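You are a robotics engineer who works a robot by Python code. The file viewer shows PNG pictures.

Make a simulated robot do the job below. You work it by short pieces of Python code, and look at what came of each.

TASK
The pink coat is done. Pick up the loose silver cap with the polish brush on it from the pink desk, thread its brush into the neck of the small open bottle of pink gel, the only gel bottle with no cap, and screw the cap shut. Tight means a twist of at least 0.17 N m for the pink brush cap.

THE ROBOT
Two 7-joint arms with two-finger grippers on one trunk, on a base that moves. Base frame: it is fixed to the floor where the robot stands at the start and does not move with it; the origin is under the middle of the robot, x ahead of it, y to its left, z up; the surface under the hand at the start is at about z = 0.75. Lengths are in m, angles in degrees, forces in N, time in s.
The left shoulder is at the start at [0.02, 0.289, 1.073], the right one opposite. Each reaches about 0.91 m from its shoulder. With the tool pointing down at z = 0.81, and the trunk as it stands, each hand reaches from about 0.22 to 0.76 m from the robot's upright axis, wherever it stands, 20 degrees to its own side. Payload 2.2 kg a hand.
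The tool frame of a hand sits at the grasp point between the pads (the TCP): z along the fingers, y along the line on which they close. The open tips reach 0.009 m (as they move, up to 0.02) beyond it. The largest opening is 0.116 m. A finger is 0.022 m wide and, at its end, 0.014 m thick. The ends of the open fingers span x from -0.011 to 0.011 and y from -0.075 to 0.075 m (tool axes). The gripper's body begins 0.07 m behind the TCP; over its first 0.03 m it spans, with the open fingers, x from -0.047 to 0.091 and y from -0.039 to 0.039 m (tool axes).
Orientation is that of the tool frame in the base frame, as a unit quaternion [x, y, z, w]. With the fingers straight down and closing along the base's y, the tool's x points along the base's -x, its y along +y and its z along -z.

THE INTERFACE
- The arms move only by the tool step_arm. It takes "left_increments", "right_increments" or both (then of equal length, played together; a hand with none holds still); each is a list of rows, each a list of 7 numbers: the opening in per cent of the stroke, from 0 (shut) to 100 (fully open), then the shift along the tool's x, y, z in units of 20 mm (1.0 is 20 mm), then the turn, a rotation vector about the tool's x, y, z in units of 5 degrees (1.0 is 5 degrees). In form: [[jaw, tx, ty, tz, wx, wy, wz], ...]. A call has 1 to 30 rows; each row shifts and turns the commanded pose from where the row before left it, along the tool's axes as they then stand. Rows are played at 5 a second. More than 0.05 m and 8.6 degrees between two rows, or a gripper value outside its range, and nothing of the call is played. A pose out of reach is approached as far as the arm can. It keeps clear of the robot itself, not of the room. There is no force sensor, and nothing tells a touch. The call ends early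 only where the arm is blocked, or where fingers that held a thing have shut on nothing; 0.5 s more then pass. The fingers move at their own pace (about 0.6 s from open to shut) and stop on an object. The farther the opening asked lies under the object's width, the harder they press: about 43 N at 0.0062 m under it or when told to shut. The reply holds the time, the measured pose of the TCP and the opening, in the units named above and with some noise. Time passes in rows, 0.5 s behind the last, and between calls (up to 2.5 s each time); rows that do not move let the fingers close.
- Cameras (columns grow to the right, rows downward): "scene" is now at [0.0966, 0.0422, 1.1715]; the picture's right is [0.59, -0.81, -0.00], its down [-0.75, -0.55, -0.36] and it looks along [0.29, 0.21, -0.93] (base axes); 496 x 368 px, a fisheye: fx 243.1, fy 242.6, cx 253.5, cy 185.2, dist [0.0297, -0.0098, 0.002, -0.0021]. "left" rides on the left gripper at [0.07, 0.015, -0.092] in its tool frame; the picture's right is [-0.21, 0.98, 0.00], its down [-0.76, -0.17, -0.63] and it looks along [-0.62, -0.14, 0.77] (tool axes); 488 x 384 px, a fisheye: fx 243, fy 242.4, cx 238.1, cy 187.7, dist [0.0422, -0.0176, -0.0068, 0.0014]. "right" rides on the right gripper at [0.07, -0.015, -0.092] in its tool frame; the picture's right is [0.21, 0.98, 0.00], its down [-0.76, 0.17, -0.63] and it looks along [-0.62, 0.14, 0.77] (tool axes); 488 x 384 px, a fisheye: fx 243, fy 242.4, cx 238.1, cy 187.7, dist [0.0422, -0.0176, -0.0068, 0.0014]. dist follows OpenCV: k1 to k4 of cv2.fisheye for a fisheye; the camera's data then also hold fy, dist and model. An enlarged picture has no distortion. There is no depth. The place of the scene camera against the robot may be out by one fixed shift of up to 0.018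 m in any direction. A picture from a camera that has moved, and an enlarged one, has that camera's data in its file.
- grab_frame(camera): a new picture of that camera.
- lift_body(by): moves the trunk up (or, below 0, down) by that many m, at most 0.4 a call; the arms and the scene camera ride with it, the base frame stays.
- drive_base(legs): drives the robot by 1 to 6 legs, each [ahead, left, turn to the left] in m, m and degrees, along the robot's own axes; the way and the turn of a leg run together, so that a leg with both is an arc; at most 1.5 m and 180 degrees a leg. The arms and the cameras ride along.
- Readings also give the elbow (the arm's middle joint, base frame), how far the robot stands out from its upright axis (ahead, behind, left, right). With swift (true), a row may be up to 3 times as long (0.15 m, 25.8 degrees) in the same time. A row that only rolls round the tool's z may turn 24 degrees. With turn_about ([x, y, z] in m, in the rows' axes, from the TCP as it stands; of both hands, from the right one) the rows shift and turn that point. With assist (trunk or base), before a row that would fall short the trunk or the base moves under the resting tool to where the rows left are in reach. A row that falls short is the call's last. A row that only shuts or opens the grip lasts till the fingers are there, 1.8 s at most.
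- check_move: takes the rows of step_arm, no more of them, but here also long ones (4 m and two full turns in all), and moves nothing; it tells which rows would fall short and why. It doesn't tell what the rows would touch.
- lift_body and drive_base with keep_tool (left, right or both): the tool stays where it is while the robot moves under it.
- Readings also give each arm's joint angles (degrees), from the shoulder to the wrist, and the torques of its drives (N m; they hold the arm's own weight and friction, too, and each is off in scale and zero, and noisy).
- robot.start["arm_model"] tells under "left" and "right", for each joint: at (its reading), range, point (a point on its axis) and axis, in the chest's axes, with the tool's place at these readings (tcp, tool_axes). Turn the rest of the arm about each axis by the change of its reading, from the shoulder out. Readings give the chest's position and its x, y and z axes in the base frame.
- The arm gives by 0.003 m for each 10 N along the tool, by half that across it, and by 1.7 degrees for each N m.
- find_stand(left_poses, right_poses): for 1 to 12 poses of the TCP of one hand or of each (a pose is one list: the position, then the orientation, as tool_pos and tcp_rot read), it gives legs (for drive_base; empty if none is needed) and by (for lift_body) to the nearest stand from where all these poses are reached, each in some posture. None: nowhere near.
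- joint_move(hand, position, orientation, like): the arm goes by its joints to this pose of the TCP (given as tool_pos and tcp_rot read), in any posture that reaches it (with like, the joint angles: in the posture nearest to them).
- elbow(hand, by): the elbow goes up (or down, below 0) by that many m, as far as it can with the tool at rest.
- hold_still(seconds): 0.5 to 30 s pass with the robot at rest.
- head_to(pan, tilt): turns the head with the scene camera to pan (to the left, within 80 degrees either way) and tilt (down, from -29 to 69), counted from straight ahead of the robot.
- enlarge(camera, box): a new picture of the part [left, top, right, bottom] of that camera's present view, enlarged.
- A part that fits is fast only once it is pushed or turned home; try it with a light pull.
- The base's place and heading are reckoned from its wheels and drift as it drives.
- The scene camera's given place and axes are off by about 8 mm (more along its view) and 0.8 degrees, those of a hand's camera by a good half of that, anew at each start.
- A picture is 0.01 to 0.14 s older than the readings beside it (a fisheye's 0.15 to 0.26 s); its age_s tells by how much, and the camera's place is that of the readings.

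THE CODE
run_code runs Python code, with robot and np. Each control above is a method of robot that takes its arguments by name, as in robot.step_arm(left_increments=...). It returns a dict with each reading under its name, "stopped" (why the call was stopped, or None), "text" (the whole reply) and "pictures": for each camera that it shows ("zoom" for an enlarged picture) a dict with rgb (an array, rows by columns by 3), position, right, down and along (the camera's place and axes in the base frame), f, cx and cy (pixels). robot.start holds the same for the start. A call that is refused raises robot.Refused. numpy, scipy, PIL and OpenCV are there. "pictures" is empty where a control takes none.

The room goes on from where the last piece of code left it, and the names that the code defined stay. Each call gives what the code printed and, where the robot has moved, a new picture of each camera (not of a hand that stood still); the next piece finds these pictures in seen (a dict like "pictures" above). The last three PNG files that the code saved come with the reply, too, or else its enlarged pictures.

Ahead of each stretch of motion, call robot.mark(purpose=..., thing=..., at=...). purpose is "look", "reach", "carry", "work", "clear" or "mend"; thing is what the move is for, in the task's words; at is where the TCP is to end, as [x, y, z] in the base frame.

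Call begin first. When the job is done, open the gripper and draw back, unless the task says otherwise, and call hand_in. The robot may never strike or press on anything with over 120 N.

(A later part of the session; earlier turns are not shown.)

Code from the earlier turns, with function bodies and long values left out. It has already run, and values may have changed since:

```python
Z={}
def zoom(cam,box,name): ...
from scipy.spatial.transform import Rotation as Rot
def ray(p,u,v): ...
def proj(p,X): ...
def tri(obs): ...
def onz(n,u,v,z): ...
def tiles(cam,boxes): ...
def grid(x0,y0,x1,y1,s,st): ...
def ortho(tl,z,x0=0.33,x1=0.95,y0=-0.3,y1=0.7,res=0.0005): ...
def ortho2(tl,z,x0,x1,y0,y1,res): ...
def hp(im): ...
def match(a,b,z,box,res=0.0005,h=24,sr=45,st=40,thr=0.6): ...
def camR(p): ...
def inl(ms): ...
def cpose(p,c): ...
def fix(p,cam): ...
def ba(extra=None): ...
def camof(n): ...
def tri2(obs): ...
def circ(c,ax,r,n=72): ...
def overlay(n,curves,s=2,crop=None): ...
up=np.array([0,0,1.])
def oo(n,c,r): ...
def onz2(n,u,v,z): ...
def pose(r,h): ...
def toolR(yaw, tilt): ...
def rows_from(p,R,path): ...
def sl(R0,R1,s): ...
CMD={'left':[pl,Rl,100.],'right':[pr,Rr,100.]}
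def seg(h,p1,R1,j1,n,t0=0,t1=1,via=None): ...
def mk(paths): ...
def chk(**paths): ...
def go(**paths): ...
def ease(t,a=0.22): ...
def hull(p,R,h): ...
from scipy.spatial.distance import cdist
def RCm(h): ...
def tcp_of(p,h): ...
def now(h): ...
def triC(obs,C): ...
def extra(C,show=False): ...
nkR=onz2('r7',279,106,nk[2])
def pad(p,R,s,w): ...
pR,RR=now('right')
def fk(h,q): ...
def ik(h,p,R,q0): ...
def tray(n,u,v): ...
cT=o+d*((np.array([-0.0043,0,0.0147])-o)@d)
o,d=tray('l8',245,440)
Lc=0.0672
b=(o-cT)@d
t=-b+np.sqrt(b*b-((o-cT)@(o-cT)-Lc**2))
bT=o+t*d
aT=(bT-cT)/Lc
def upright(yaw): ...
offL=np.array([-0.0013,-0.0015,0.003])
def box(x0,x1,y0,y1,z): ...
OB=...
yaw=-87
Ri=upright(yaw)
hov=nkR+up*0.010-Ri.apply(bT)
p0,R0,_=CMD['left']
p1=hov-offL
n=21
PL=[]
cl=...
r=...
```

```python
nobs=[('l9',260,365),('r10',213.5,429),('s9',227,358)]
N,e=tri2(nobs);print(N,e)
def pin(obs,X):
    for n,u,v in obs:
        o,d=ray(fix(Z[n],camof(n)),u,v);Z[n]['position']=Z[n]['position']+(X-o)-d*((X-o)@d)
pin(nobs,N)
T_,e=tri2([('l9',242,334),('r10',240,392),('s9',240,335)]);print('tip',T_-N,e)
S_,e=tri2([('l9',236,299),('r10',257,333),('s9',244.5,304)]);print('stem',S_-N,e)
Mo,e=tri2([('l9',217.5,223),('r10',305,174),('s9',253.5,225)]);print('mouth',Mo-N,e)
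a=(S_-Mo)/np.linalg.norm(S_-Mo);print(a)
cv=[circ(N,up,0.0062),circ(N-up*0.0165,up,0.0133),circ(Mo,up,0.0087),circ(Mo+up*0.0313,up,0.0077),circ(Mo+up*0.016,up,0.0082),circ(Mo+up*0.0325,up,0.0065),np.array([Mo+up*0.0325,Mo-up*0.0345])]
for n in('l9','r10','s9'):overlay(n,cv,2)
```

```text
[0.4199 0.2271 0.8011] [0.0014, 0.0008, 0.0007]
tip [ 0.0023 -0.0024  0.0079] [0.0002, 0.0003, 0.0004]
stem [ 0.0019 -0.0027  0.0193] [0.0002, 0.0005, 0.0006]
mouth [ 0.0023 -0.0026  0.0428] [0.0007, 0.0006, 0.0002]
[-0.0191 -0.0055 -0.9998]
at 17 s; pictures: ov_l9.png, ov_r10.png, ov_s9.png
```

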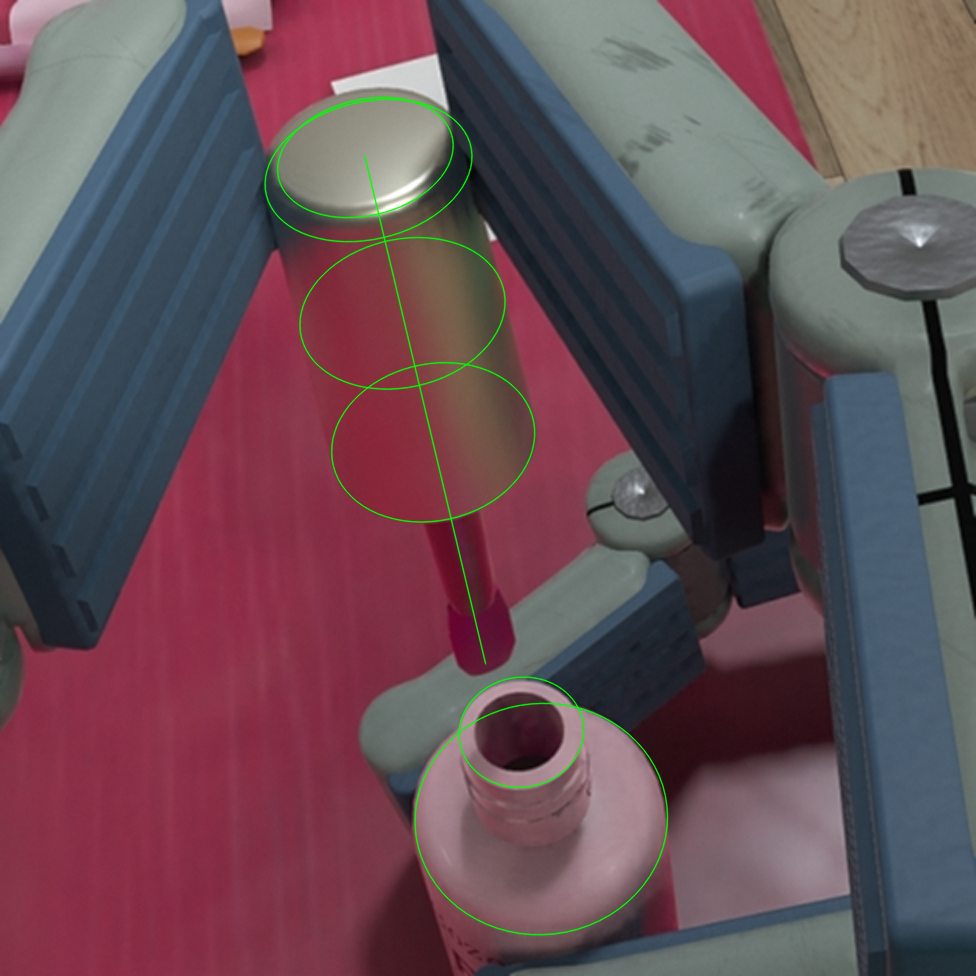

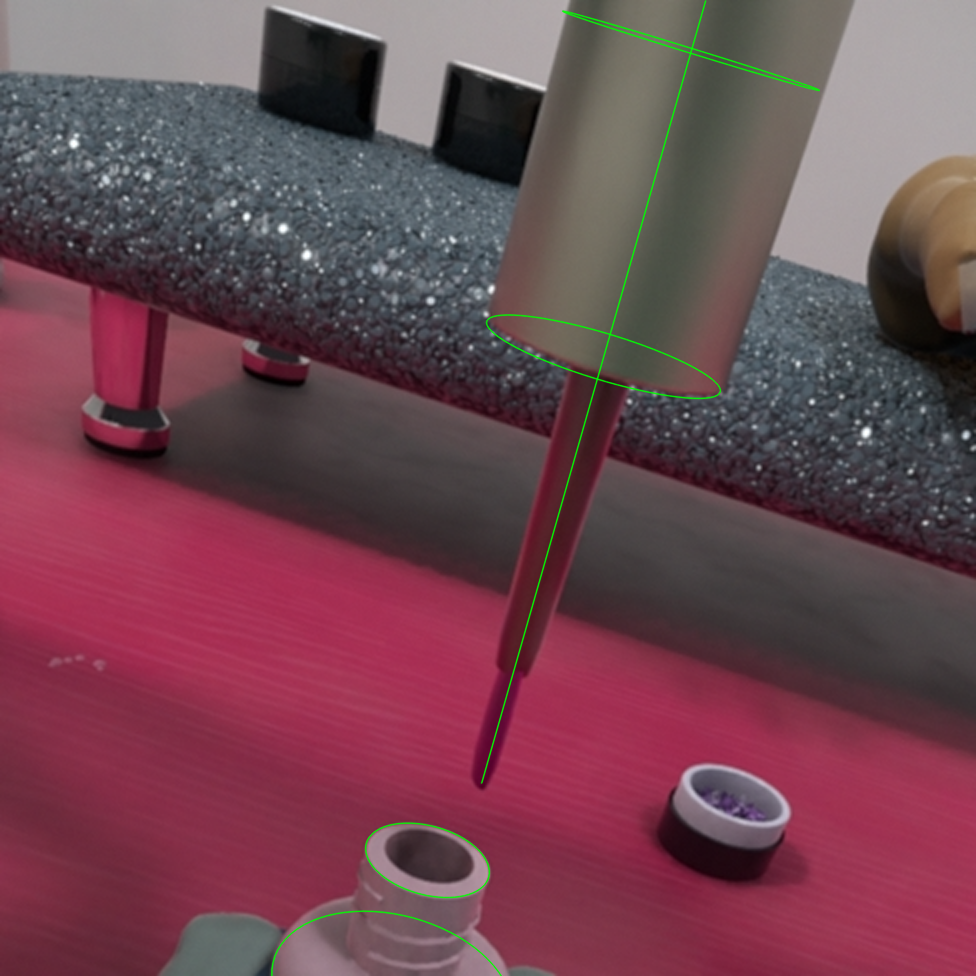

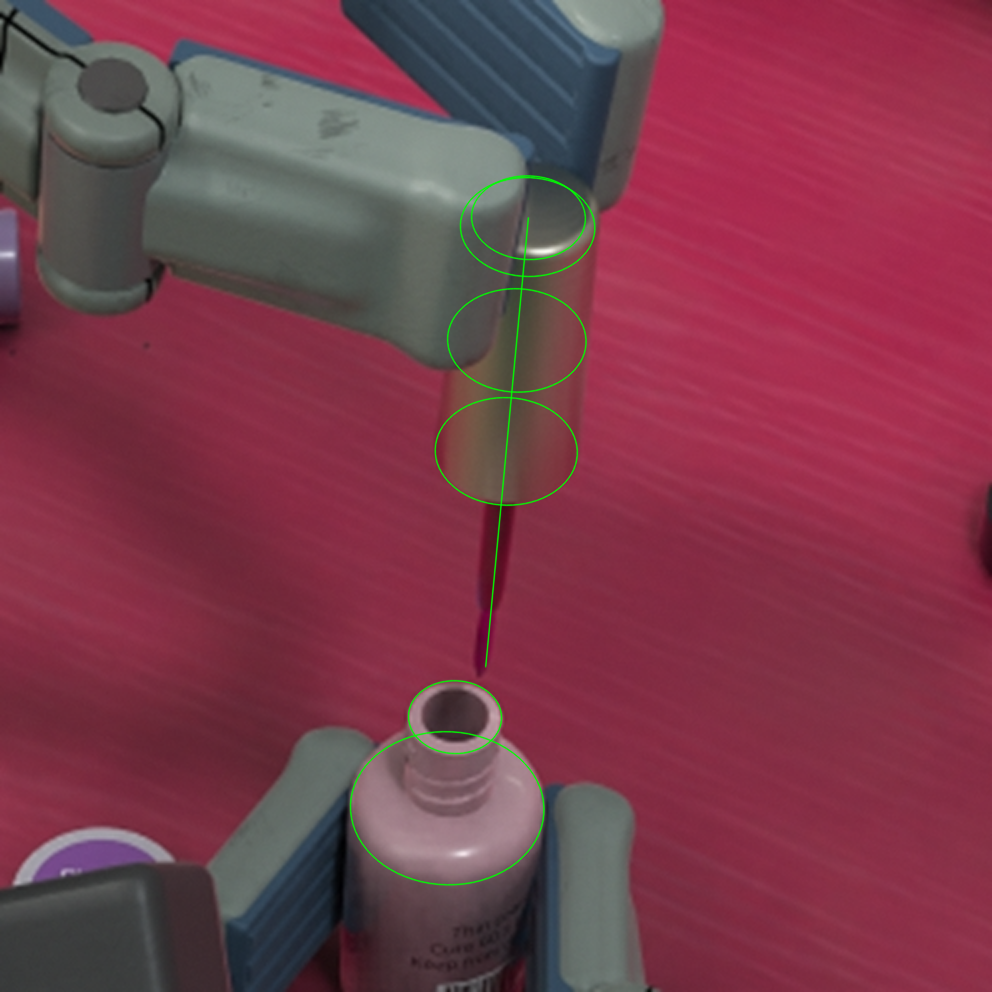

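```python
p,R,_=CMD['left'];lat=np.array([-0.0023,0.0025,0])
PL=[(p+lat*f-up*z,R,9) for f,z in[(0.7,0.001),(1,0.003),(1,0.006),(1,0.011),(1,0.018),(1,0.026),(1,0.033),(1,0.037),(1,0.0385)]]
robot.mark(purpose='carry',thing='polish brush, into the neck of the pink gel bottle',at=(PL[-1][0]+offL).tolist())
r=go(left=PL)
zoom('left',[210,155,310,255],'l9')
zoom('right',[190,40,320,170],'r10')
zoom('scene',[254,62,294,102],'s9')
```

```text
time: 19.6
left_tool_pos: [0.4203, 0.2426, 0.8442]
left_tcp_rot: [0.538, -0.502, 0.487, 0.47]
left_grip_width: 0.0141
left_joint angles: [115.2, 46.2, 12.7, 107.2, 47.3, -63.2, 22.5]
left_joint torques: [15.27, -3.72, 5.8, 0.27, 0.54, -1.21, -0.04]
left_elbow: [0.2628, 0.5471, 1.1541]
right_tool_pos: [0.413, 0.2249, 0.771]
right_tcp_rot: [0.735, 0.129, 0.656, -0.115]
right_grip_width: 0.0218
right_joint angles: [42.3, -11.7, 83.7, 86.0, -40.0, 80.0, 87.6]
right_joint torques: [12.48, -10.2, 4.24, 4.32, -1.05, 0.0, 0.6]
right_elbow: [0.25, -0.1831, 0.8122]
left joints allow a turn about the tool's z of: [230.0, -160.0]
trunk travel left (down, up): [-0.216, 0.274]
robot x, y, heading: [-0.0005, 0.0031, -0.1]
stands out: [0.463, 0.275, 0.633, 0.353]
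chest position: [0.0029, 0.0031, 1.0725]
chest axes: [[1.0, 0.0, -0.0032], [0.0, 1.0, -0.0035], [0.0032, 0.0035, 1.0]]
head pan, tilt: [36.3, 68.8]
left err mm [-0.0913 -1.653   2.2555] deg [ 0.2493 -0.0731  0.0715]
right err mm [-2.4728  1.5119  2.8675] deg [ 0.1589 -0.471  -0.1009]
l9 (488, 488, 3) {'position': array([0.4015, 0.3281, 0.921 ]), 'right': array([-0.9799, -0.0329, -0.1968]), 'down': array([ 0.1182,  0.6993, -0.705 ]), 'along': array([ 0.1608, -0.7141, -0.6814]), 'f': 1132.3, 'cx': 134.9, 'cy': 157.5, 'age_s': 0.206}
r10 (488, 488, 3) {'position': array([0.3301, 0.2101, 0.8516]), 'right': array([ 0.3586, -0.9092,  0.2119]), 'down': array([-0.615 , -0.4008, -0.6791]), 'along': array([ 0.7023,  0.1131, -0.7028]), 'f': 758.6, 'cx': 179.4, 'cy': 543.2, 'age_s': 0.209}
s9 (496, 496, 3) {'position': array([0.0954, 0.0434, 1.1721]), 'right': array([ 0.5926, -0.8055,  0.0009]), 'down': array([-0.7519, -0.5536, -0.358 ]), 'along': array([ 0.2889,  0.2114, -0.9337]), 'f': 1850.3, 'cx': 76.6, 'cy': 1092.5, 'age_s': 0.159}
at 20 s; pictures: scene, left, l9.png, r10.png, s9.png
```

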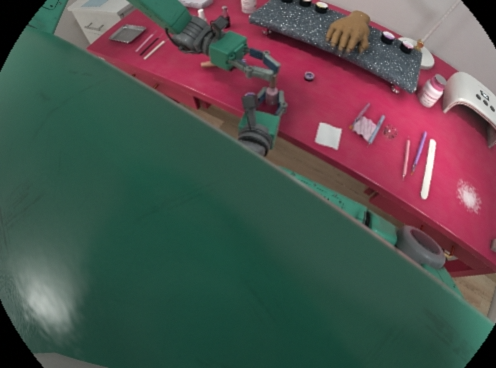

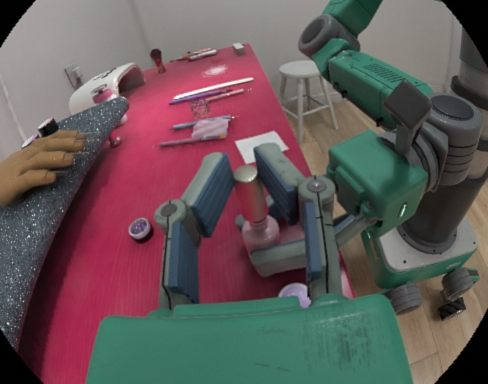

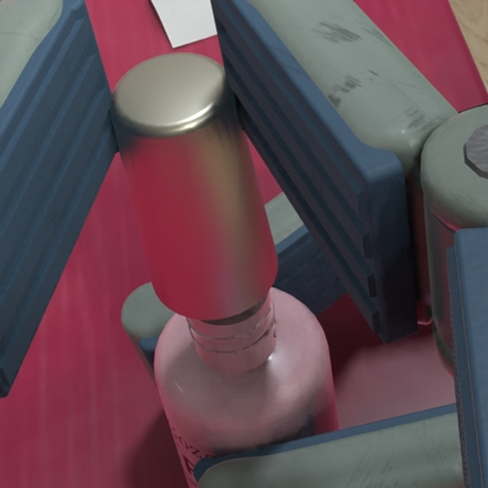

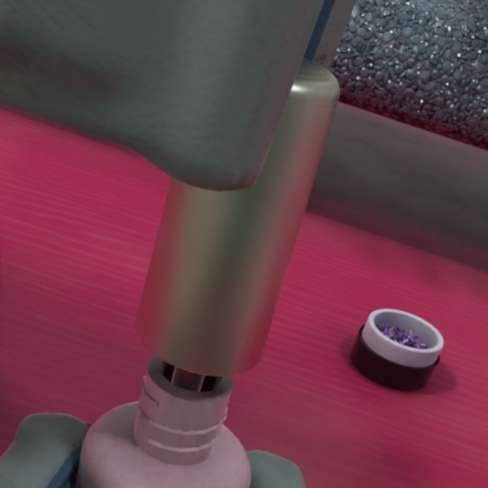

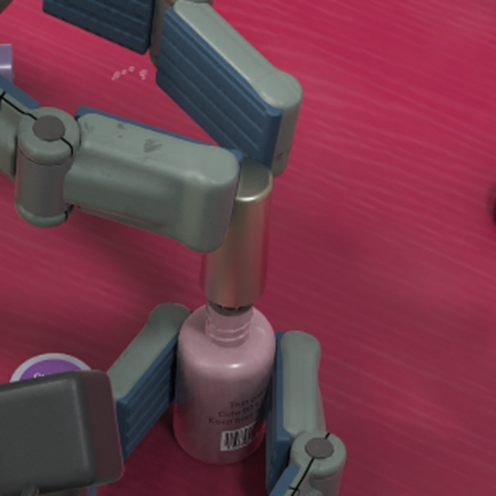

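```python
nobs=[('l9',228.5,292),('r10',190,374),('s9',230.5,297)]
print(tri2(nobs));pin(nobs,N)
Mo,e=tri2([('l9',215,273),('r10',199,342),('s9',233,281)]);print('mouth',Mo-N,e)
cv=[circ(N,up,0.0062),circ(N-up*0.0108,up,0.0062),circ(N-up*0.0165,up,0.0133),circ(Mo,up,0.0087),circ(Mo+up*0.0318,up,0.0077),circ(Mo+up*0.033,up,0.0065)]
for n in('l9','r10','s9'):overlay(n,cv,2)
```

```text
(array([0.4201, 0.2274, 0.8005]), [0.0021, 0.0012, 0.001])
mouth [0.0011 0.0002 0.0046] [0.0001, 0.0001, 0.0001]
at 20 s; pictures: ov_l9.png, ov_r10.png, ov_s9.png
```

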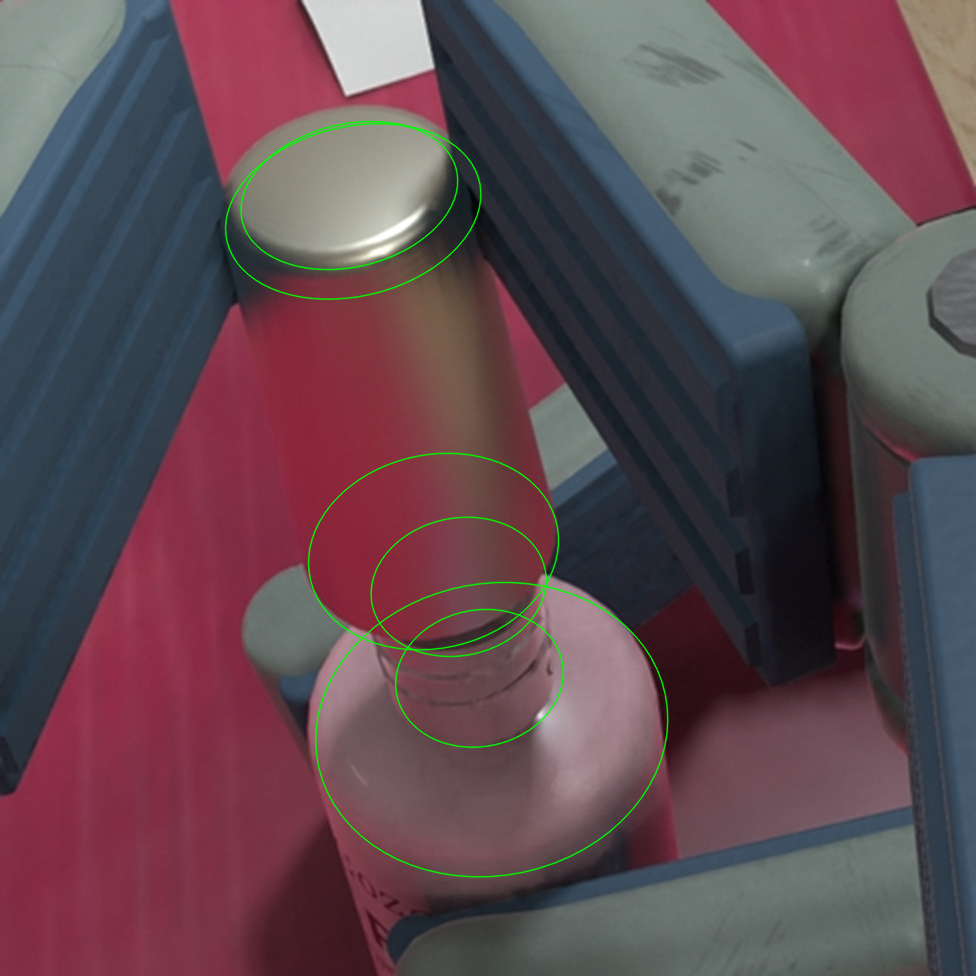

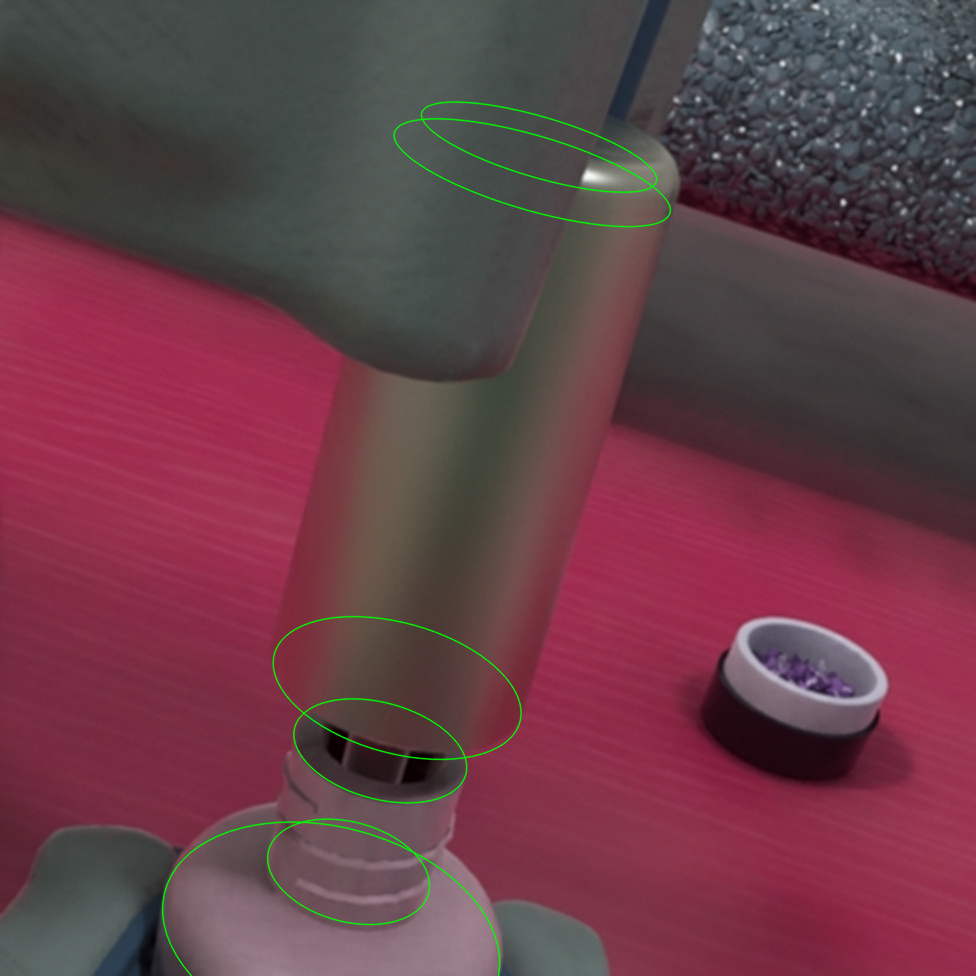

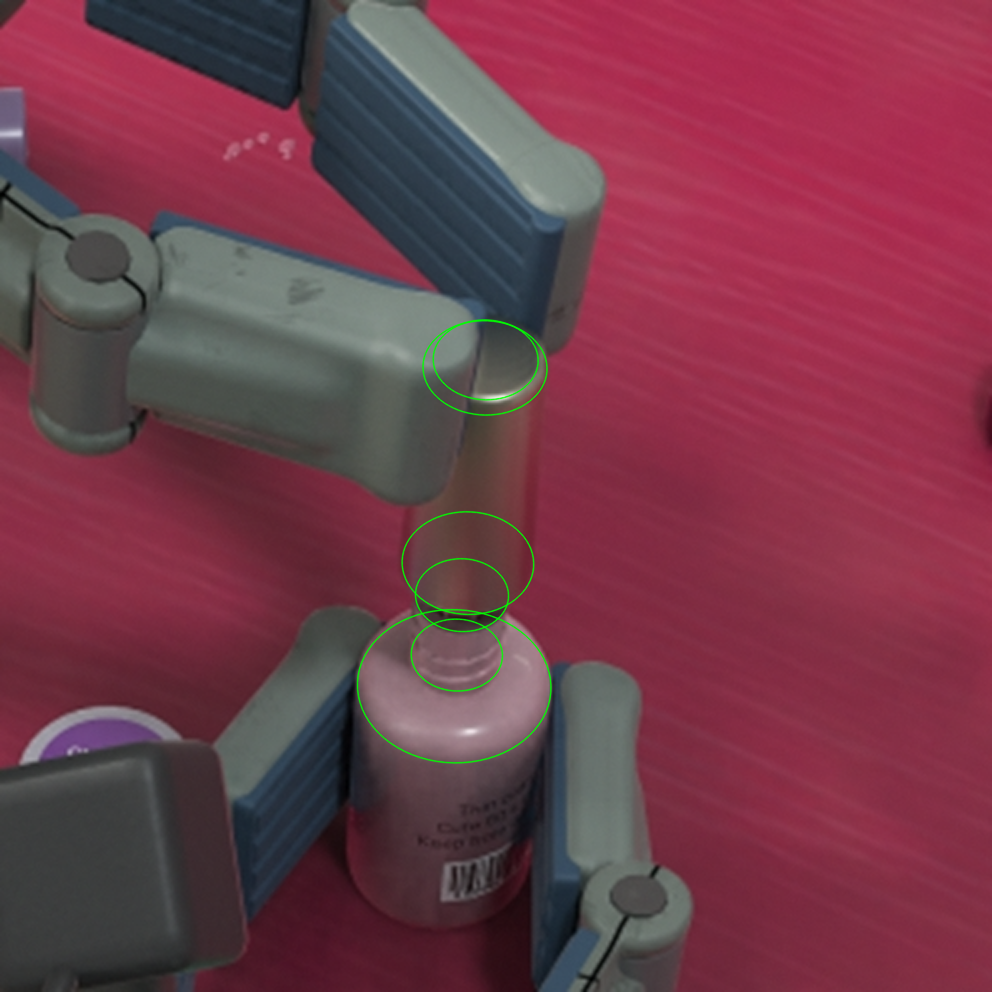

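```python
p,R,_=CMD['left'];lat=np.array([-0.001,0,0])
PL=[(p+lat*f-up*z,R,9) for f,z in[(0.7,0.001),(1,0.003),(1,0.006),(1,0.009),(1,0.0108)]]
robot.mark(purpose='carry',thing='silver cap, onto the neck of the pink gel bottle',at=(PL[-1][0]+offL).tolist())
r=go(left=PL)
zoom('left',[210,155,310,255],'l9')
zoom('right',[190,50,320,180],'r10')
zoom('scene',[254,62,294,102],'s9')
```

```text
time: 21.0
left_tool_pos: [0.4189, 0.2416, 0.8345]
left_tcp_rot: [0.537, -0.503, 0.487, 0.47]
left_grip_width: 0.0141
left_joint angles: [113.3, 46.1, 13.4, 106.4, 47.3, -63.4, 21.4]
left_joint torques: [16.63, -4.31, 5.16, 0.38, 0.58, -1.04, 0.09]
left_elbow: [0.2702, 0.5473, 1.1451]
right_tool_pos: [0.4125, 0.2255, 0.771]
right_tcp_rot: [0.736, 0.131, 0.654, -0.116]
right_grip_width: 0.0218
right_joint angles: [42.3, -11.7, 83.7, 86.0, -39.8, 79.9, 87.5]
right_joint torques: [14.21, -8.03, 4.92, 4.77, -0.95, 0.26, 0.35]
right_elbow: [0.25, -0.1831, 0.8122]
left joints allow a turn about the tool's z of: [230.0, -170.0]
trunk travel left (down, up): [-0.216, 0.274]
robot x, y, heading: [-0.0005, 0.0031, -0.1]
stands out: [0.461, 0.275, 0.632, 0.353]
chest position: [0.0027, 0.0031, 1.0725]
chest axes: [[1.0, 0.0, -0.0031], [0.0, 1.0, -0.0036], [0.0031, 0.0036, 1.0]]
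head pan, tilt: [36.3, 68.8]
left err mm [-0.4913 -2.653   3.3555] deg [ 0.2511 -0.1831 -0.0475]
right err mm [-2.9728  2.1119  2.8675] deg [ 0.0509 -0.2387  0.1544]
l9 (488, 488, 3) {'position': array([0.3997, 0.3269, 0.9109]), 'right': array([-0.9793, -0.0346, -0.1992]), 'down': array([ 0.1184,  0.7001, -0.7041]), 'along': array([ 0.1639, -0.7132, -0.6816]), 'f': 1132.3, 'cx': 134.9, 'cy': 157.5, 'age_s': 0.21}
r10 (488, 488, 3) {'position': array([0.3304, 0.2109, 0.851 ]), 'right': array([ 0.3589, -0.9085,  0.214 ]), 'down': array([-0.6176, -0.4031, -0.6754]), 'along': array([ 0.6999,  0.1102, -0.7058]), 'f': 782.8, 'cx': 178.6, 'cy': 512.9, 'age_s': 0.214}
s9 (496, 496, 3) {'position': array([0.0953, 0.0435, 1.1721]), 'right': array([ 0.5926, -0.8055,  0.0011]), 'down': array([-0.7519, -0.5536, -0.3581]), 'along': array([ 0.289 ,  0.2114, -0.9337]), 'f': 1850.3, 'cx': 76.6, 'cy': 1092.5, 'age_s': 0.163}
at 21 s; pictures: scene, left, l9.png, r10.png, s9.png
```

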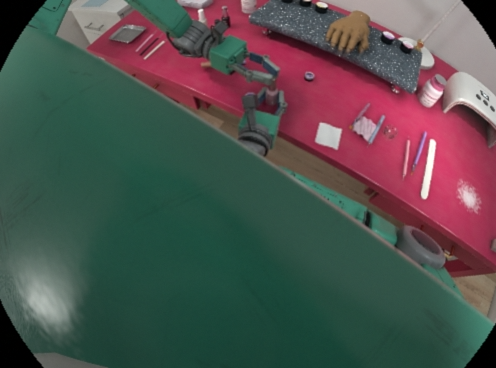

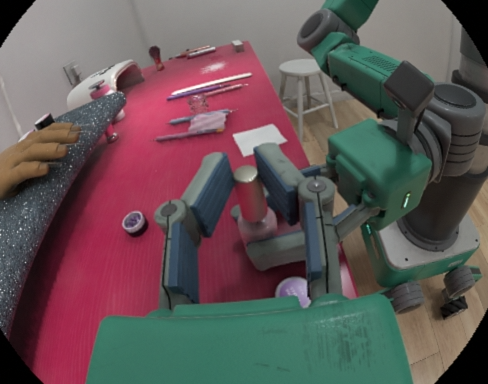

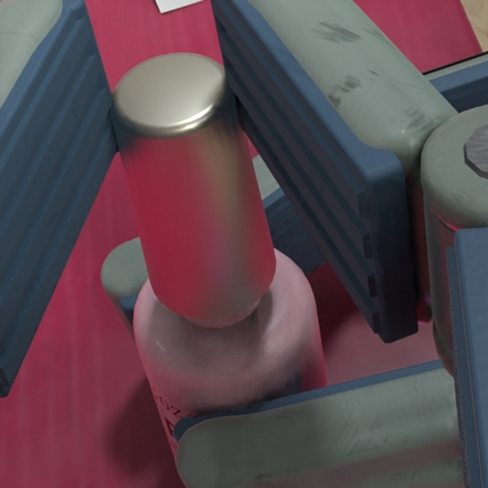

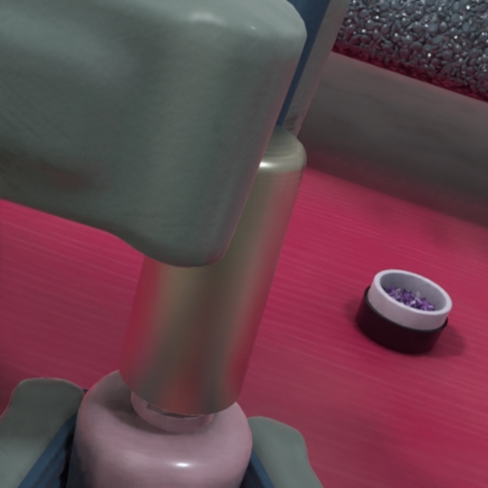

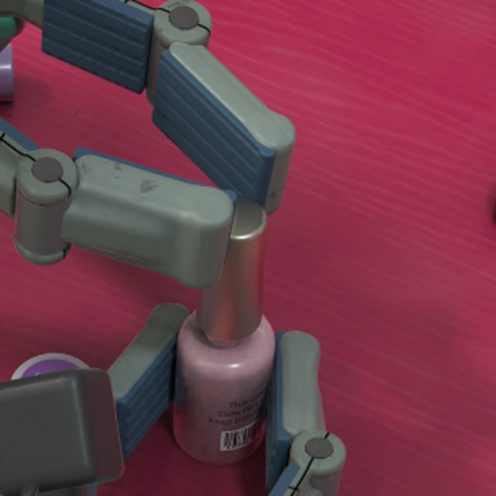

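```python
pL,RL=now('left');capTop=pL+RL.apply(cT);print(capTop)
offL=np.array([-0.001,-0.0023,0.003])
def swing(yaw,n=15):
    p0,R0,_=CMD['left'];Rv=toolR(yaw,90)
    piv0=np.array([-0.0044,0,0.0147]);w0=p0+R0.apply(piv0)
    piv1=np.array([0,0,0.0147]);w1=w0-up*0.0125
    P=[(p0,R0,24)]
    for i in range(1,n+1):
        s=ease(i/n);R=sl(R0,Rv,s)
        P.append((w0+(w1-w0)*s-R.apply(piv0+(piv1-piv0)*s),R,24))
    return P
for yaw in(-87,-60,-40):
    P=swing(yaw);p,R,_=P[-1]
    ex=[(p,R*Rot.from_euler('z',a,degrees=True),0) for a in(60,120,180,240,270,300,330,360,390,420)]
    print(yaw,p+offL,[round(cdist(hull(a+offL,B,'left'),OB['right']).min(),3) for a,B,_ in P[::3]+ex[:3]])
    chk(left=P+ex)
    q=np.array(r['left_joint angles'])
    for i,(a,B,_) in enumerate(P):q,e=ik('left',a,B,q)
    print(q.round(0))
```

```text
[0.4184 0.2276 0.8278]
-87 [0.419  0.2277 0.8308] [np.float64(0.025), np.float64(0.026), np.float64(0.028), np.float64(0.025), np.float64(0.023), np.float64(0.021), np.float64(0.018), np.float64(0.019), np.float64(0.025)]
left_increments max step 0.0016582201558970598 60.000000000000014
left hand would fall short: row 24, 25, 26 (row 24: joint 7 at its end (1 is at the shoulder); short by 0.001 m and 22.0 degrees; another posture of the arm reaches the last pose; with assist the robot looks for a place from which the rows are in reach)
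[142. -21.  -4. 119.  43. -28.  64.]
-60 [0.419  0.2277 0.8308] [np.float64(0.025), np.float64(0.027), np.float64(0.021), np.float64(0.018), np.float64(0.018), np.float64(0.017), np.float64(0.015), np.float64(0.019), np.float64(0.017)]
left_increments max step 0.001671437286628787 60.000000000000014
left hand would fall short: row 25, 26 (row 25: joint 7 at its end (1 is at the shoulder); short by 0.001 m and 25.0 degrees; another posture of the arm reaches the last pose; with assist the robot looks for a place from which the rows are in reach)
[142. -21.  -4. 119.  43. -28.  91.]
-40 [0.419  0.2277 0.8308] [np.float64(0.025), np.float64(0.025), np.float64(0.014), np.float64(0.015), np.float64(0.009), np.float64(0.022), np.float64(0.019), np.float64(0.012), np.float64(0.024)]
left_increments max step 0.0016987717511650364 60.000000000000014
left hand would fall short: row 25, 26 (row 25: joint 7 at its end (1 is at the shoulder); short by 0.0 m and 5.0 degrees; another posture of the arm reaches the last pose; with assist the robot looks for a place from which the rows are in reach)
[142. -21.  -4. 119.  43. -28. 111.]
at 21 s; pictures: scene
```

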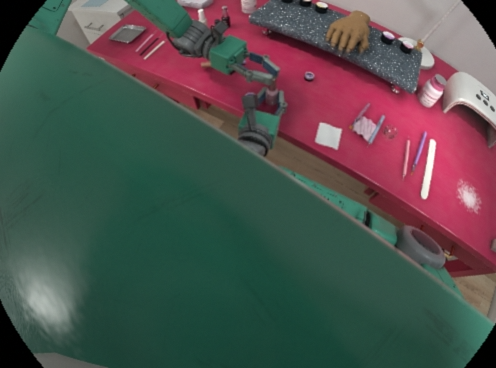

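```python
P=swing(-65)
if chk(left=P):
    robot.mark(purpose='reach',thing='silver cap on the bottle, from above for screwing',at=(P[-1][0]+offL).tolist())
    r=go(left=P)
    zoom('left',[175,115,305,245],'l9')
    zoom('right',[190,50,320,180],'r10')
    zoom('scene',[254,62,294,102],'s9')
```

```text
left_increments max step 0.0016669754876672766 7.480571192451516
every row is in reach
time: 25.9
left_tool_pos: [0.4201, 0.2268, 0.8308]
left_tcp_rot: [0.844, -0.537, -0.001, -0.002]
left_grip_width: 0.0261
left_joint angles: [143.0, -8.3, 5.4, 120.5, 8.1, -21.8, 117.0]
left_joint torques: [15.44, 3.59, -1.1, -3.18, 0.11, -0.04, 0.02]
left_elbow: [0.2603, 0.2314, 1.3419]
right_tool_pos: [0.4132, 0.2237, 0.7712]
right_tcp_rot: [0.736, 0.13, 0.654, -0.116]
right_grip_width: 0.0218
right_joint angles: [42.4, -11.9, 83.8, 85.8, -39.7, 79.9, 87.3]
right_joint torques: [13.58, -9.14, 5.09, 3.21, -0.89, 0.22, 0.55]
right_elbow: [0.2534, -0.183, 0.8133]
left joints allow a turn about the tool's z of: [360.0, -60.0]
trunk travel left (down, up): [-0.216, 0.274]
robot x, y, heading: [-0.0005, 0.0031, -0.1]
stands out: [0.466, 0.274, 0.355, 0.355]
chest position: [0.0031, 0.002, 1.0721]
chest axes: [[1.0, 0.0, -0.0032], [0.0, 1.0, -0.0012], [0.0032, 0.0012, 1.0]]
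head pan, tilt: [36.3, 68.8]
left err mm [ 0.0601 -3.1618  3.0045] deg [ 0.2548 -0.0265  0.0664]
right err mm [-2.2728  0.3119  3.0675] deg [ 0.1257 -0.2256  0.0699]
l9 (488, 488, 3) {'position': array([0.4353, 0.1575, 0.9223]), 'right': array([-0.9757, -0.2192, -0.0028]), 'down': array([-0.171 ,  0.7529,  0.6355]), 'along': array([-0.1372,  0.6205, -0.7721]), 'f': 868.5, 'cx': 236.3, 'cy': 273.9, 'age_s': 0.209}
r10 (488, 488, 3) {'position': array([0.3308, 0.2091, 0.851 ]), 'right': array([ 0.3597, -0.9085,  0.2124]), 'down': array([-0.6171, -0.4024, -0.6762]), 'along': array([ 0.6999,  0.1122, -0.7054]), 'f': 782.8, 'cx': 178.6, 'cy': 512.9, 'age_s': 0.213}
s9 (496, 496, 3) {'position': array([0.0954, 0.0408, 1.1715]), 'right': array([ 0.5926, -0.8055, -0.0009]), 'down': array([-0.7519, -0.5528, -0.3593]), 'along': array([ 0.2889,  0.2136, -0.9332]), 'f': 1850.3, 'cx': 76.6, 'cy': 1092.5, 'age_s': 0.163}
at 26 s; pictures: scene, left, l9.png, r10.png, s9.png
```

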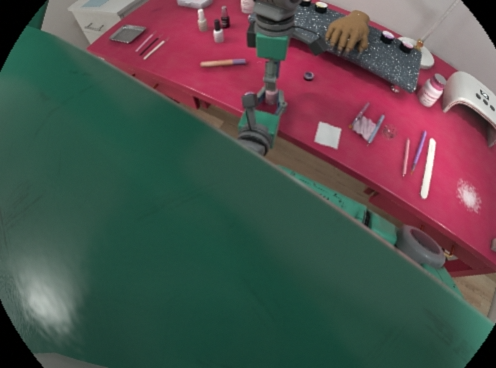

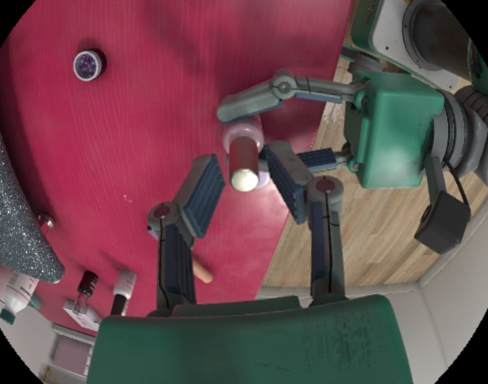

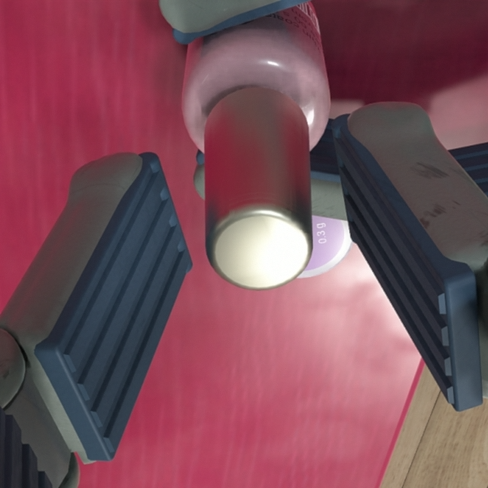

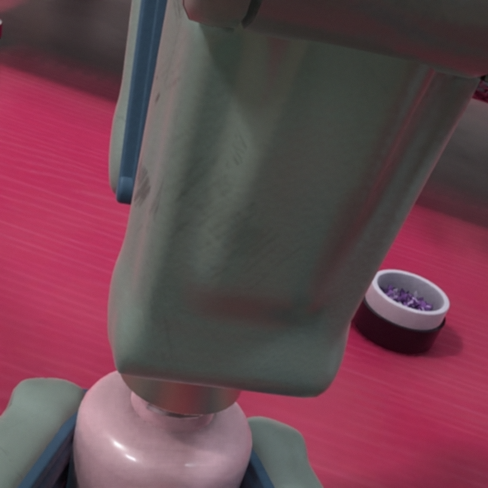

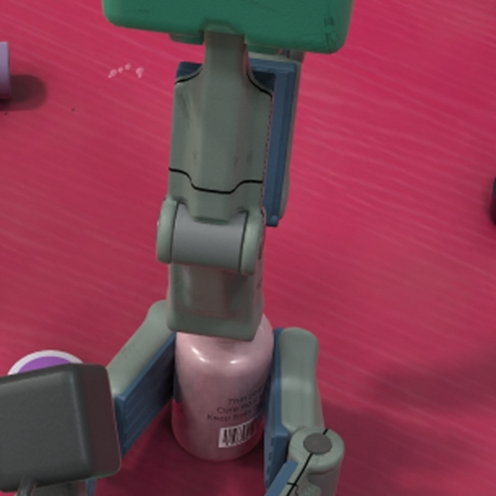

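```python
pL,RL=now('left')
o,d=tray('l9',260,253)
for z in(0.002,0.003,0.004):print(o+d*(z-o[2])/d[2])
Mo,e=tri2([('l9',256.5,130),('r10',181.5,376)]);print(Mo,e,RL.inv().apply(Mo-pL))
zL=RL.apply([0,0,1]);T0=pL+zL*0.003
cv=[circ(T0,zL,0.0065),circ(T0+zL*0.0012,zL,0.0077),circ(T0+zL*0.033,zL,0.0087),pad(pL,RL,1,0.0265),pad(pL,RL,-1,0.0265),circ(T0+zL*0.044,zL,0.0133)]
for n in('l9','r10','s9'):overlay(n,cv,2)
```

```text
[-0.0004  0.0002  0.002 ]
[-0.0012  0.      0.003 ]
[-0.002  -0.0001  0.004 ]
[0.4193 0.2258 0.796 ] [0.0013, 0.0013] [0.0017 0.0011 0.0346]
at 26 s; pictures: ov_l9.png, ov_r10.png, ov_s9.png
```

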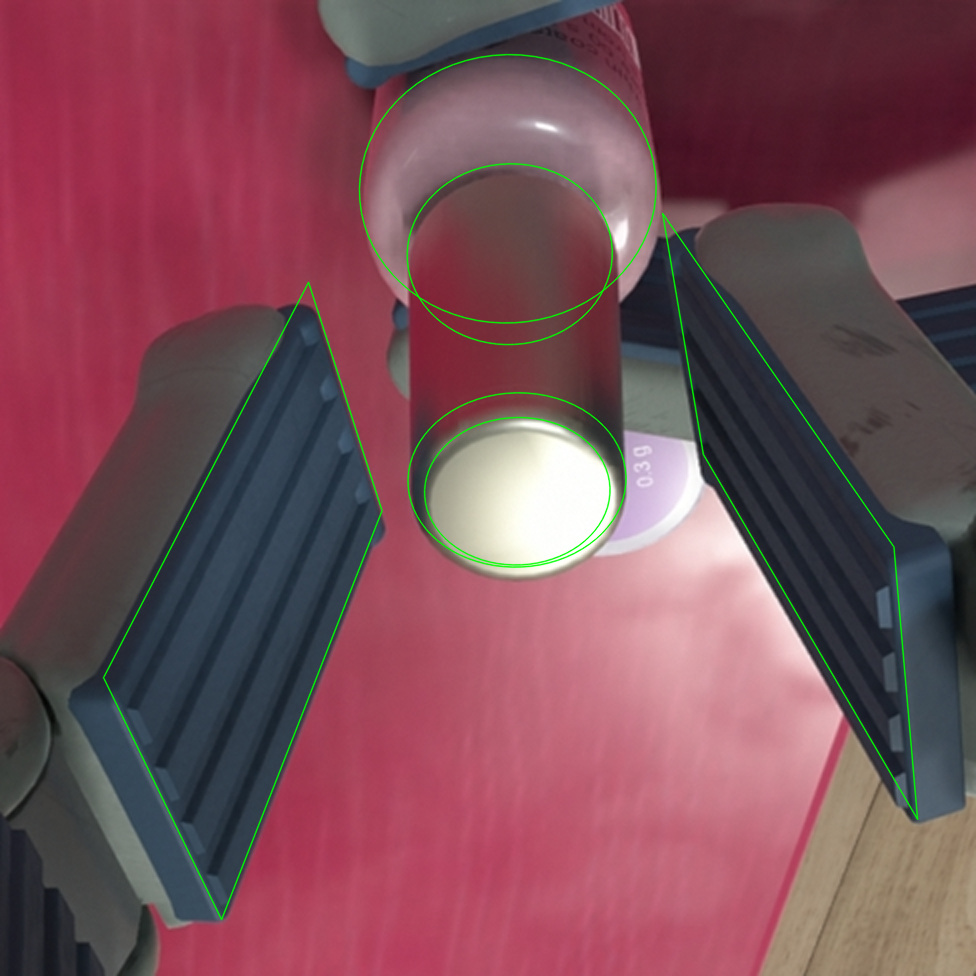

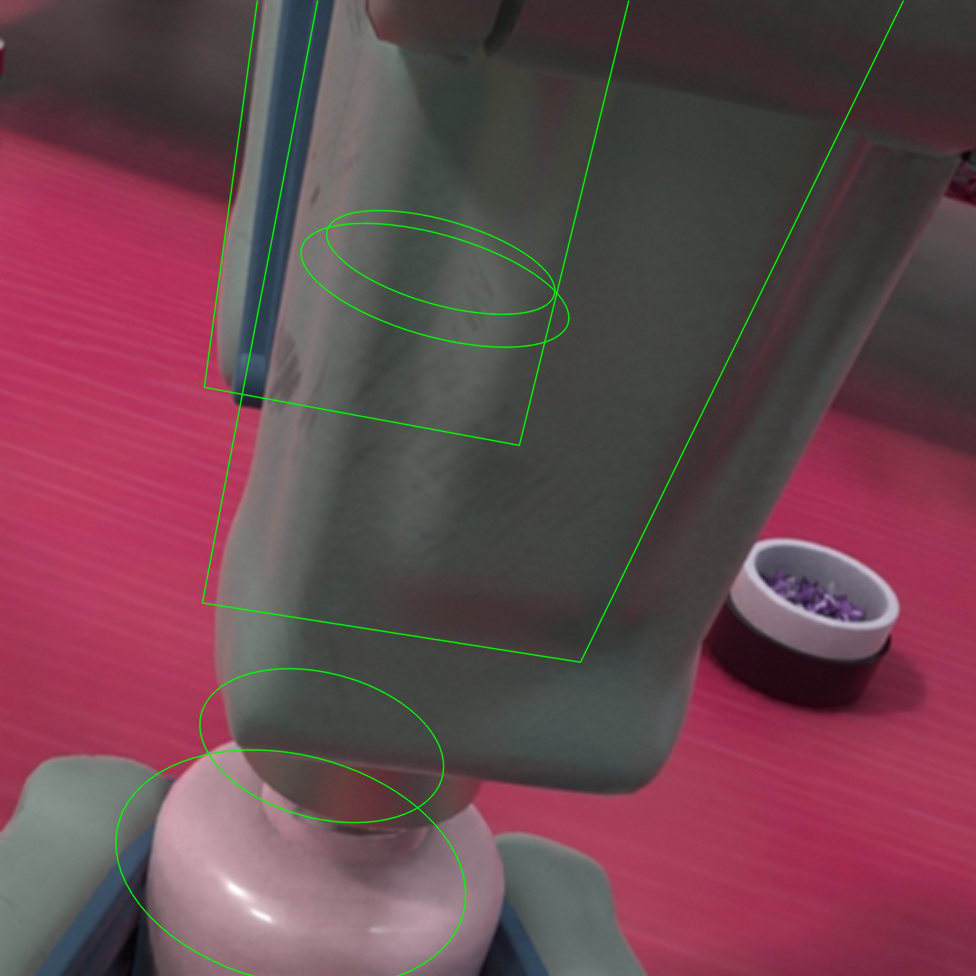

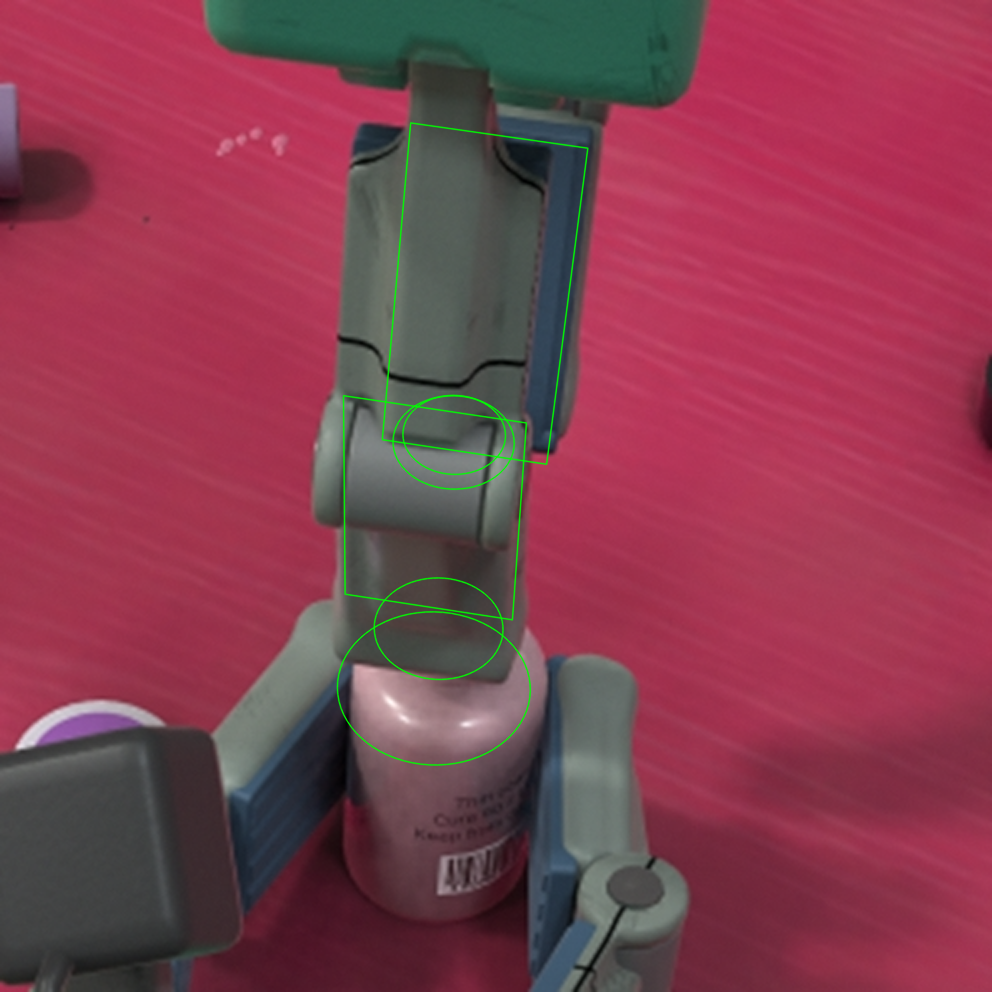

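```python
zoom('right',[200,125,280,205],'g0')
def roll(p,R,deg,n,j):return [(p,R*Rot.from_euler('z',deg*ease(i/n,0.15),degrees=True),j) for i in range(1,n+1)]
def mk(paths):return {h+'_increments':np.round(rows_from(CMD[h][0],CMD[h][1],pa),7).tolist() for h,pa in paths.items()}
p,R,_=CMD['left'];p2=p-up*0.0012
P=[(p,R,16),(p,R,9),(p2,R,9)]+roll(p2,R,270,19,9)
robot.mark(purpose='work',thing='silver cap, screwed clockwise onto the pink gel bottle',at=(p2+offL).tolist())
r=go(left=P)
zoom('right',[200,125,280,205],'g1')
zoom('left',[175,115,305,245],'l9')
```

```text
g0 (488, 488, 3) {'position': array([0.3308, 0.2091, 0.851 ]), 'right': array([ 0.3597, -0.9085,  0.2124]), 'down': array([-0.6171, -0.4024, -0.6762]), 'along': array([ 0.6999,  0.1122, -0.7054]), 'f': 1439.4, 'cx': 232.1, 'cy': 383.7, 'age_s': 0.213}
time: 31.4
left_tool_pos: [0.4197, 0.2274, 0.8272]
left_tcp_rot: [0.977, 0.215, 0.001, 0.001]
left_grip_width: 0.0154
left_joint angles: [126.9, 31.3, 38.2, 120.7, -74.0, -50.3, -86.0]
left_joint torques: [18.17, -1.02, 7.1, -2.43, -0.3, -0.48, -0.01]
left_elbow: [0.2892, 0.4578, 1.2455]
right_tool_pos: [0.4141, 0.2254, 0.7715]
right_tcp_rot: [0.737, 0.132, 0.653, -0.115]
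right_grip_width: 0.0218
right_joint angles: [42.4, -11.9, 83.9, 86.0, -39.6, 79.9, 87.2]
right_joint torques: [13.17, -7.57, 4.19, 3.39, -0.84, 0.5, 0.56]
right_elbow: [0.2534, -0.183, 0.8133]
left joints allow a turn about the tool's z of: [90.0, -330.0]
trunk travel left (down, up): [-0.216, 0.274]
robot x, y, heading: [-0.0005, 0.0031, -0.1]
stands out: [0.513, 0.274, 0.545, 0.353]
chest position: [0.0034, 0.0034, 1.0707]
chest axes: [[1.0, 0.0, -0.0036], [0.0, 1.0, -0.0029], [0.0036, 0.0029, 1.0]]
head pan, tilt: [36.3, 68.8]
left err mm [-0.3399 -2.5618  0.6045] deg [-0.087  -0.1366 -0.1785]
right err mm [-1.3728  2.0119  3.3675] deg [-0.1365 -0.1075  0.1624]
g1 (488, 488, 3) {'position': array([0.3306, 0.2099, 0.8521]), 'right': array([ 0.3598, -0.9077,  0.2157]), 'down': array([-0.6175, -0.4049, -0.6743]), 'along': array([ 0.6995,  0.1094, -0.7063]), 'f': 1439.4, 'cx': 232.1, 'cy': 383.7, 'age_s': 0.231}
l9 (488, 488, 3) {'position': array([0.4884, 0.2438, 0.9185]), 'right': array([ 0.2135, -0.9769,  0.002 ]), 'down': array([-0.7588, -0.1645,  0.6302]), 'along': array([-0.6153, -0.1361, -0.7765]), 'f': 868.5, 'cx': 236.3, 'cy': 273.9, 'age_s': 0.194}
at 31 s; pictures: scene, left, g0.png, g1.png, l9.png
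```

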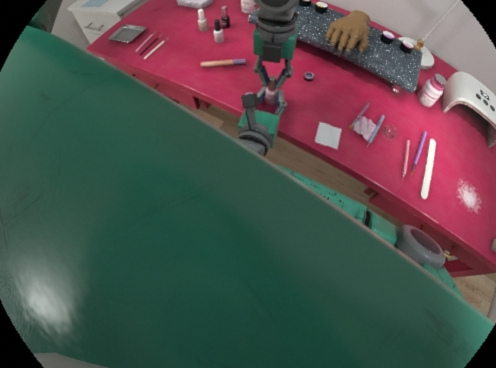

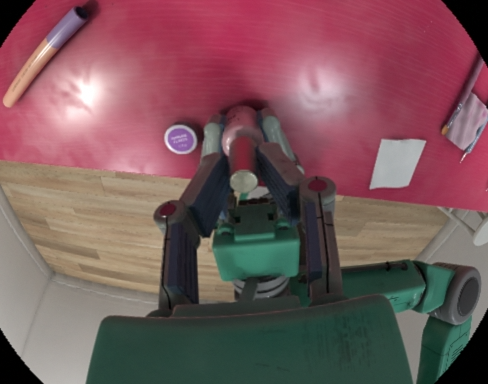

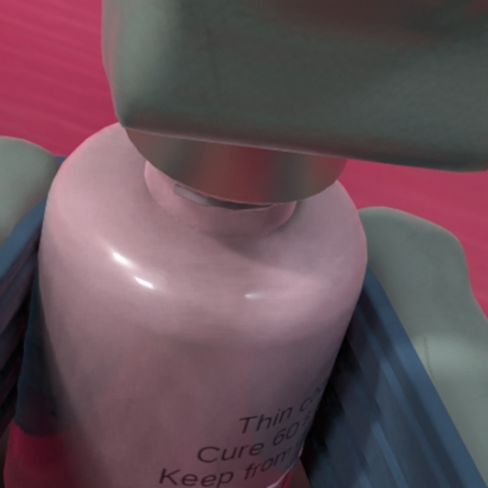

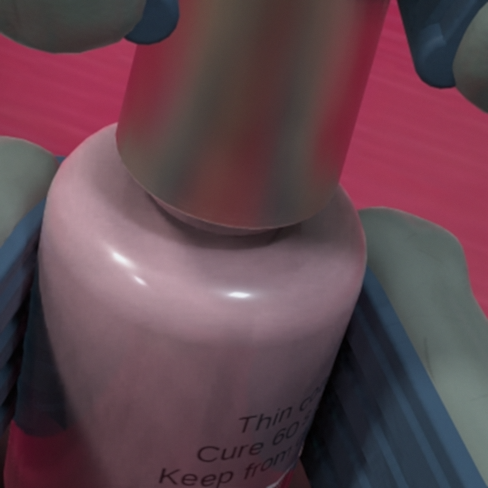

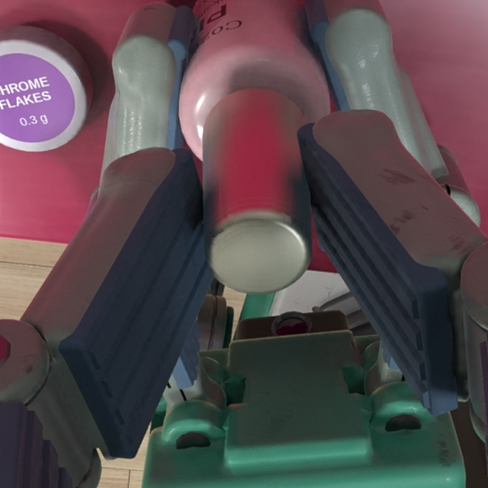

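```python
p,R,_=CMD['left'];p2=p-up*0.0015
R1=R*Rot.from_euler('z',6,degrees=True)
P=[(p2,R1,9)]+[(p2,R*Rot.from_euler('z',a,degrees=True),9) for a in(19,34,49,63,74,80)]
robot.mark(purpose='work',thing='silver cap, screwed clockwise onto the pink gel bottle',at=(p2+offL).tolist())
r=go(left=P)
zoom('right',[200,125,280,205],'g2')
zoom('left',[175,115,305,245],'l9')
```

```text
time: 33.2
left_tool_pos: [0.4191, 0.2278, 0.8275]
left_tcp_rot: [0.886, -0.465, 0.0, 0.001]
left_grip_width: 0.0154
left_joint angles: [121.7, 36.1, 45.1, 120.5, -78.4, -57.0, -164.5]
left_joint torques: [17.08, -2.28, 8.01, -1.2, 0.02, -0.42, 0.09]
left_elbow: [0.2948, 0.4837, 1.2164]
right_tool_pos: [0.4138, 0.2252, 0.7714]
right_tcp_rot: [0.736, 0.131, 0.653, -0.116]
right_grip_width: 0.0218
right_joint angles: [42.4, -11.8, 83.8, 85.9, -39.7, 79.9, 87.3]
right_joint torques: [13.44, -8.07, 4.08, 4.39, -0.68, 0.45, 0.4]
right_elbow: [0.2513, -0.1823, 0.8119]
left joints allow a turn about the tool's z of: [10.0, -360.0]
trunk travel left (down, up): [-0.216, 0.274]
robot x, y, heading: [-0.0005, 0.0031, -0.1]
stands out: [0.469, 0.274, 0.57, 0.353]
chest position: [0.0032, 0.0034, 1.0707]
chest axes: [[1.0, 0.0, -0.0033], [0.0, 1.0, -0.0029], [0.0033, 0.0029, 1.0]]
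head pan, tilt: [36.3, 68.8]
left err mm [-0.9399 -2.1618  2.4045] deg [-0.1016  0.0529 -0.3837]
right err mm [-1.6728  1.8119  3.2675] deg [ 0.036  -0.1543  0.1677]
g2 (488, 488, 3) {'position': array([0.3302, 0.2096, 0.8519]), 'right': array([ 0.3592, -0.9082,  0.2147]), 'down': array([-0.6166, -0.4037, -0.6759]), 'along': array([ 0.7006,  0.1104, -0.705 ]), 'f': 1439.4, 'cx': 232.1, 'cy': 383.7, 'age_s': 0.22}
l9 (488, 488, 3) {'position': array([0.4463, 0.163 , 0.9174]), 'right': array([-0.9253, -0.3792, -0.    ]), 'down': array([-0.2941,  0.7176,  0.6313]), 'along': array([-0.2394,  0.5841, -0.7755]), 'f': 868.5, 'cx': 236.3, 'cy': 273.9, 'age_s': 0.216}
at 33 s; pictures: scene, left, g2.png, l9.png
```

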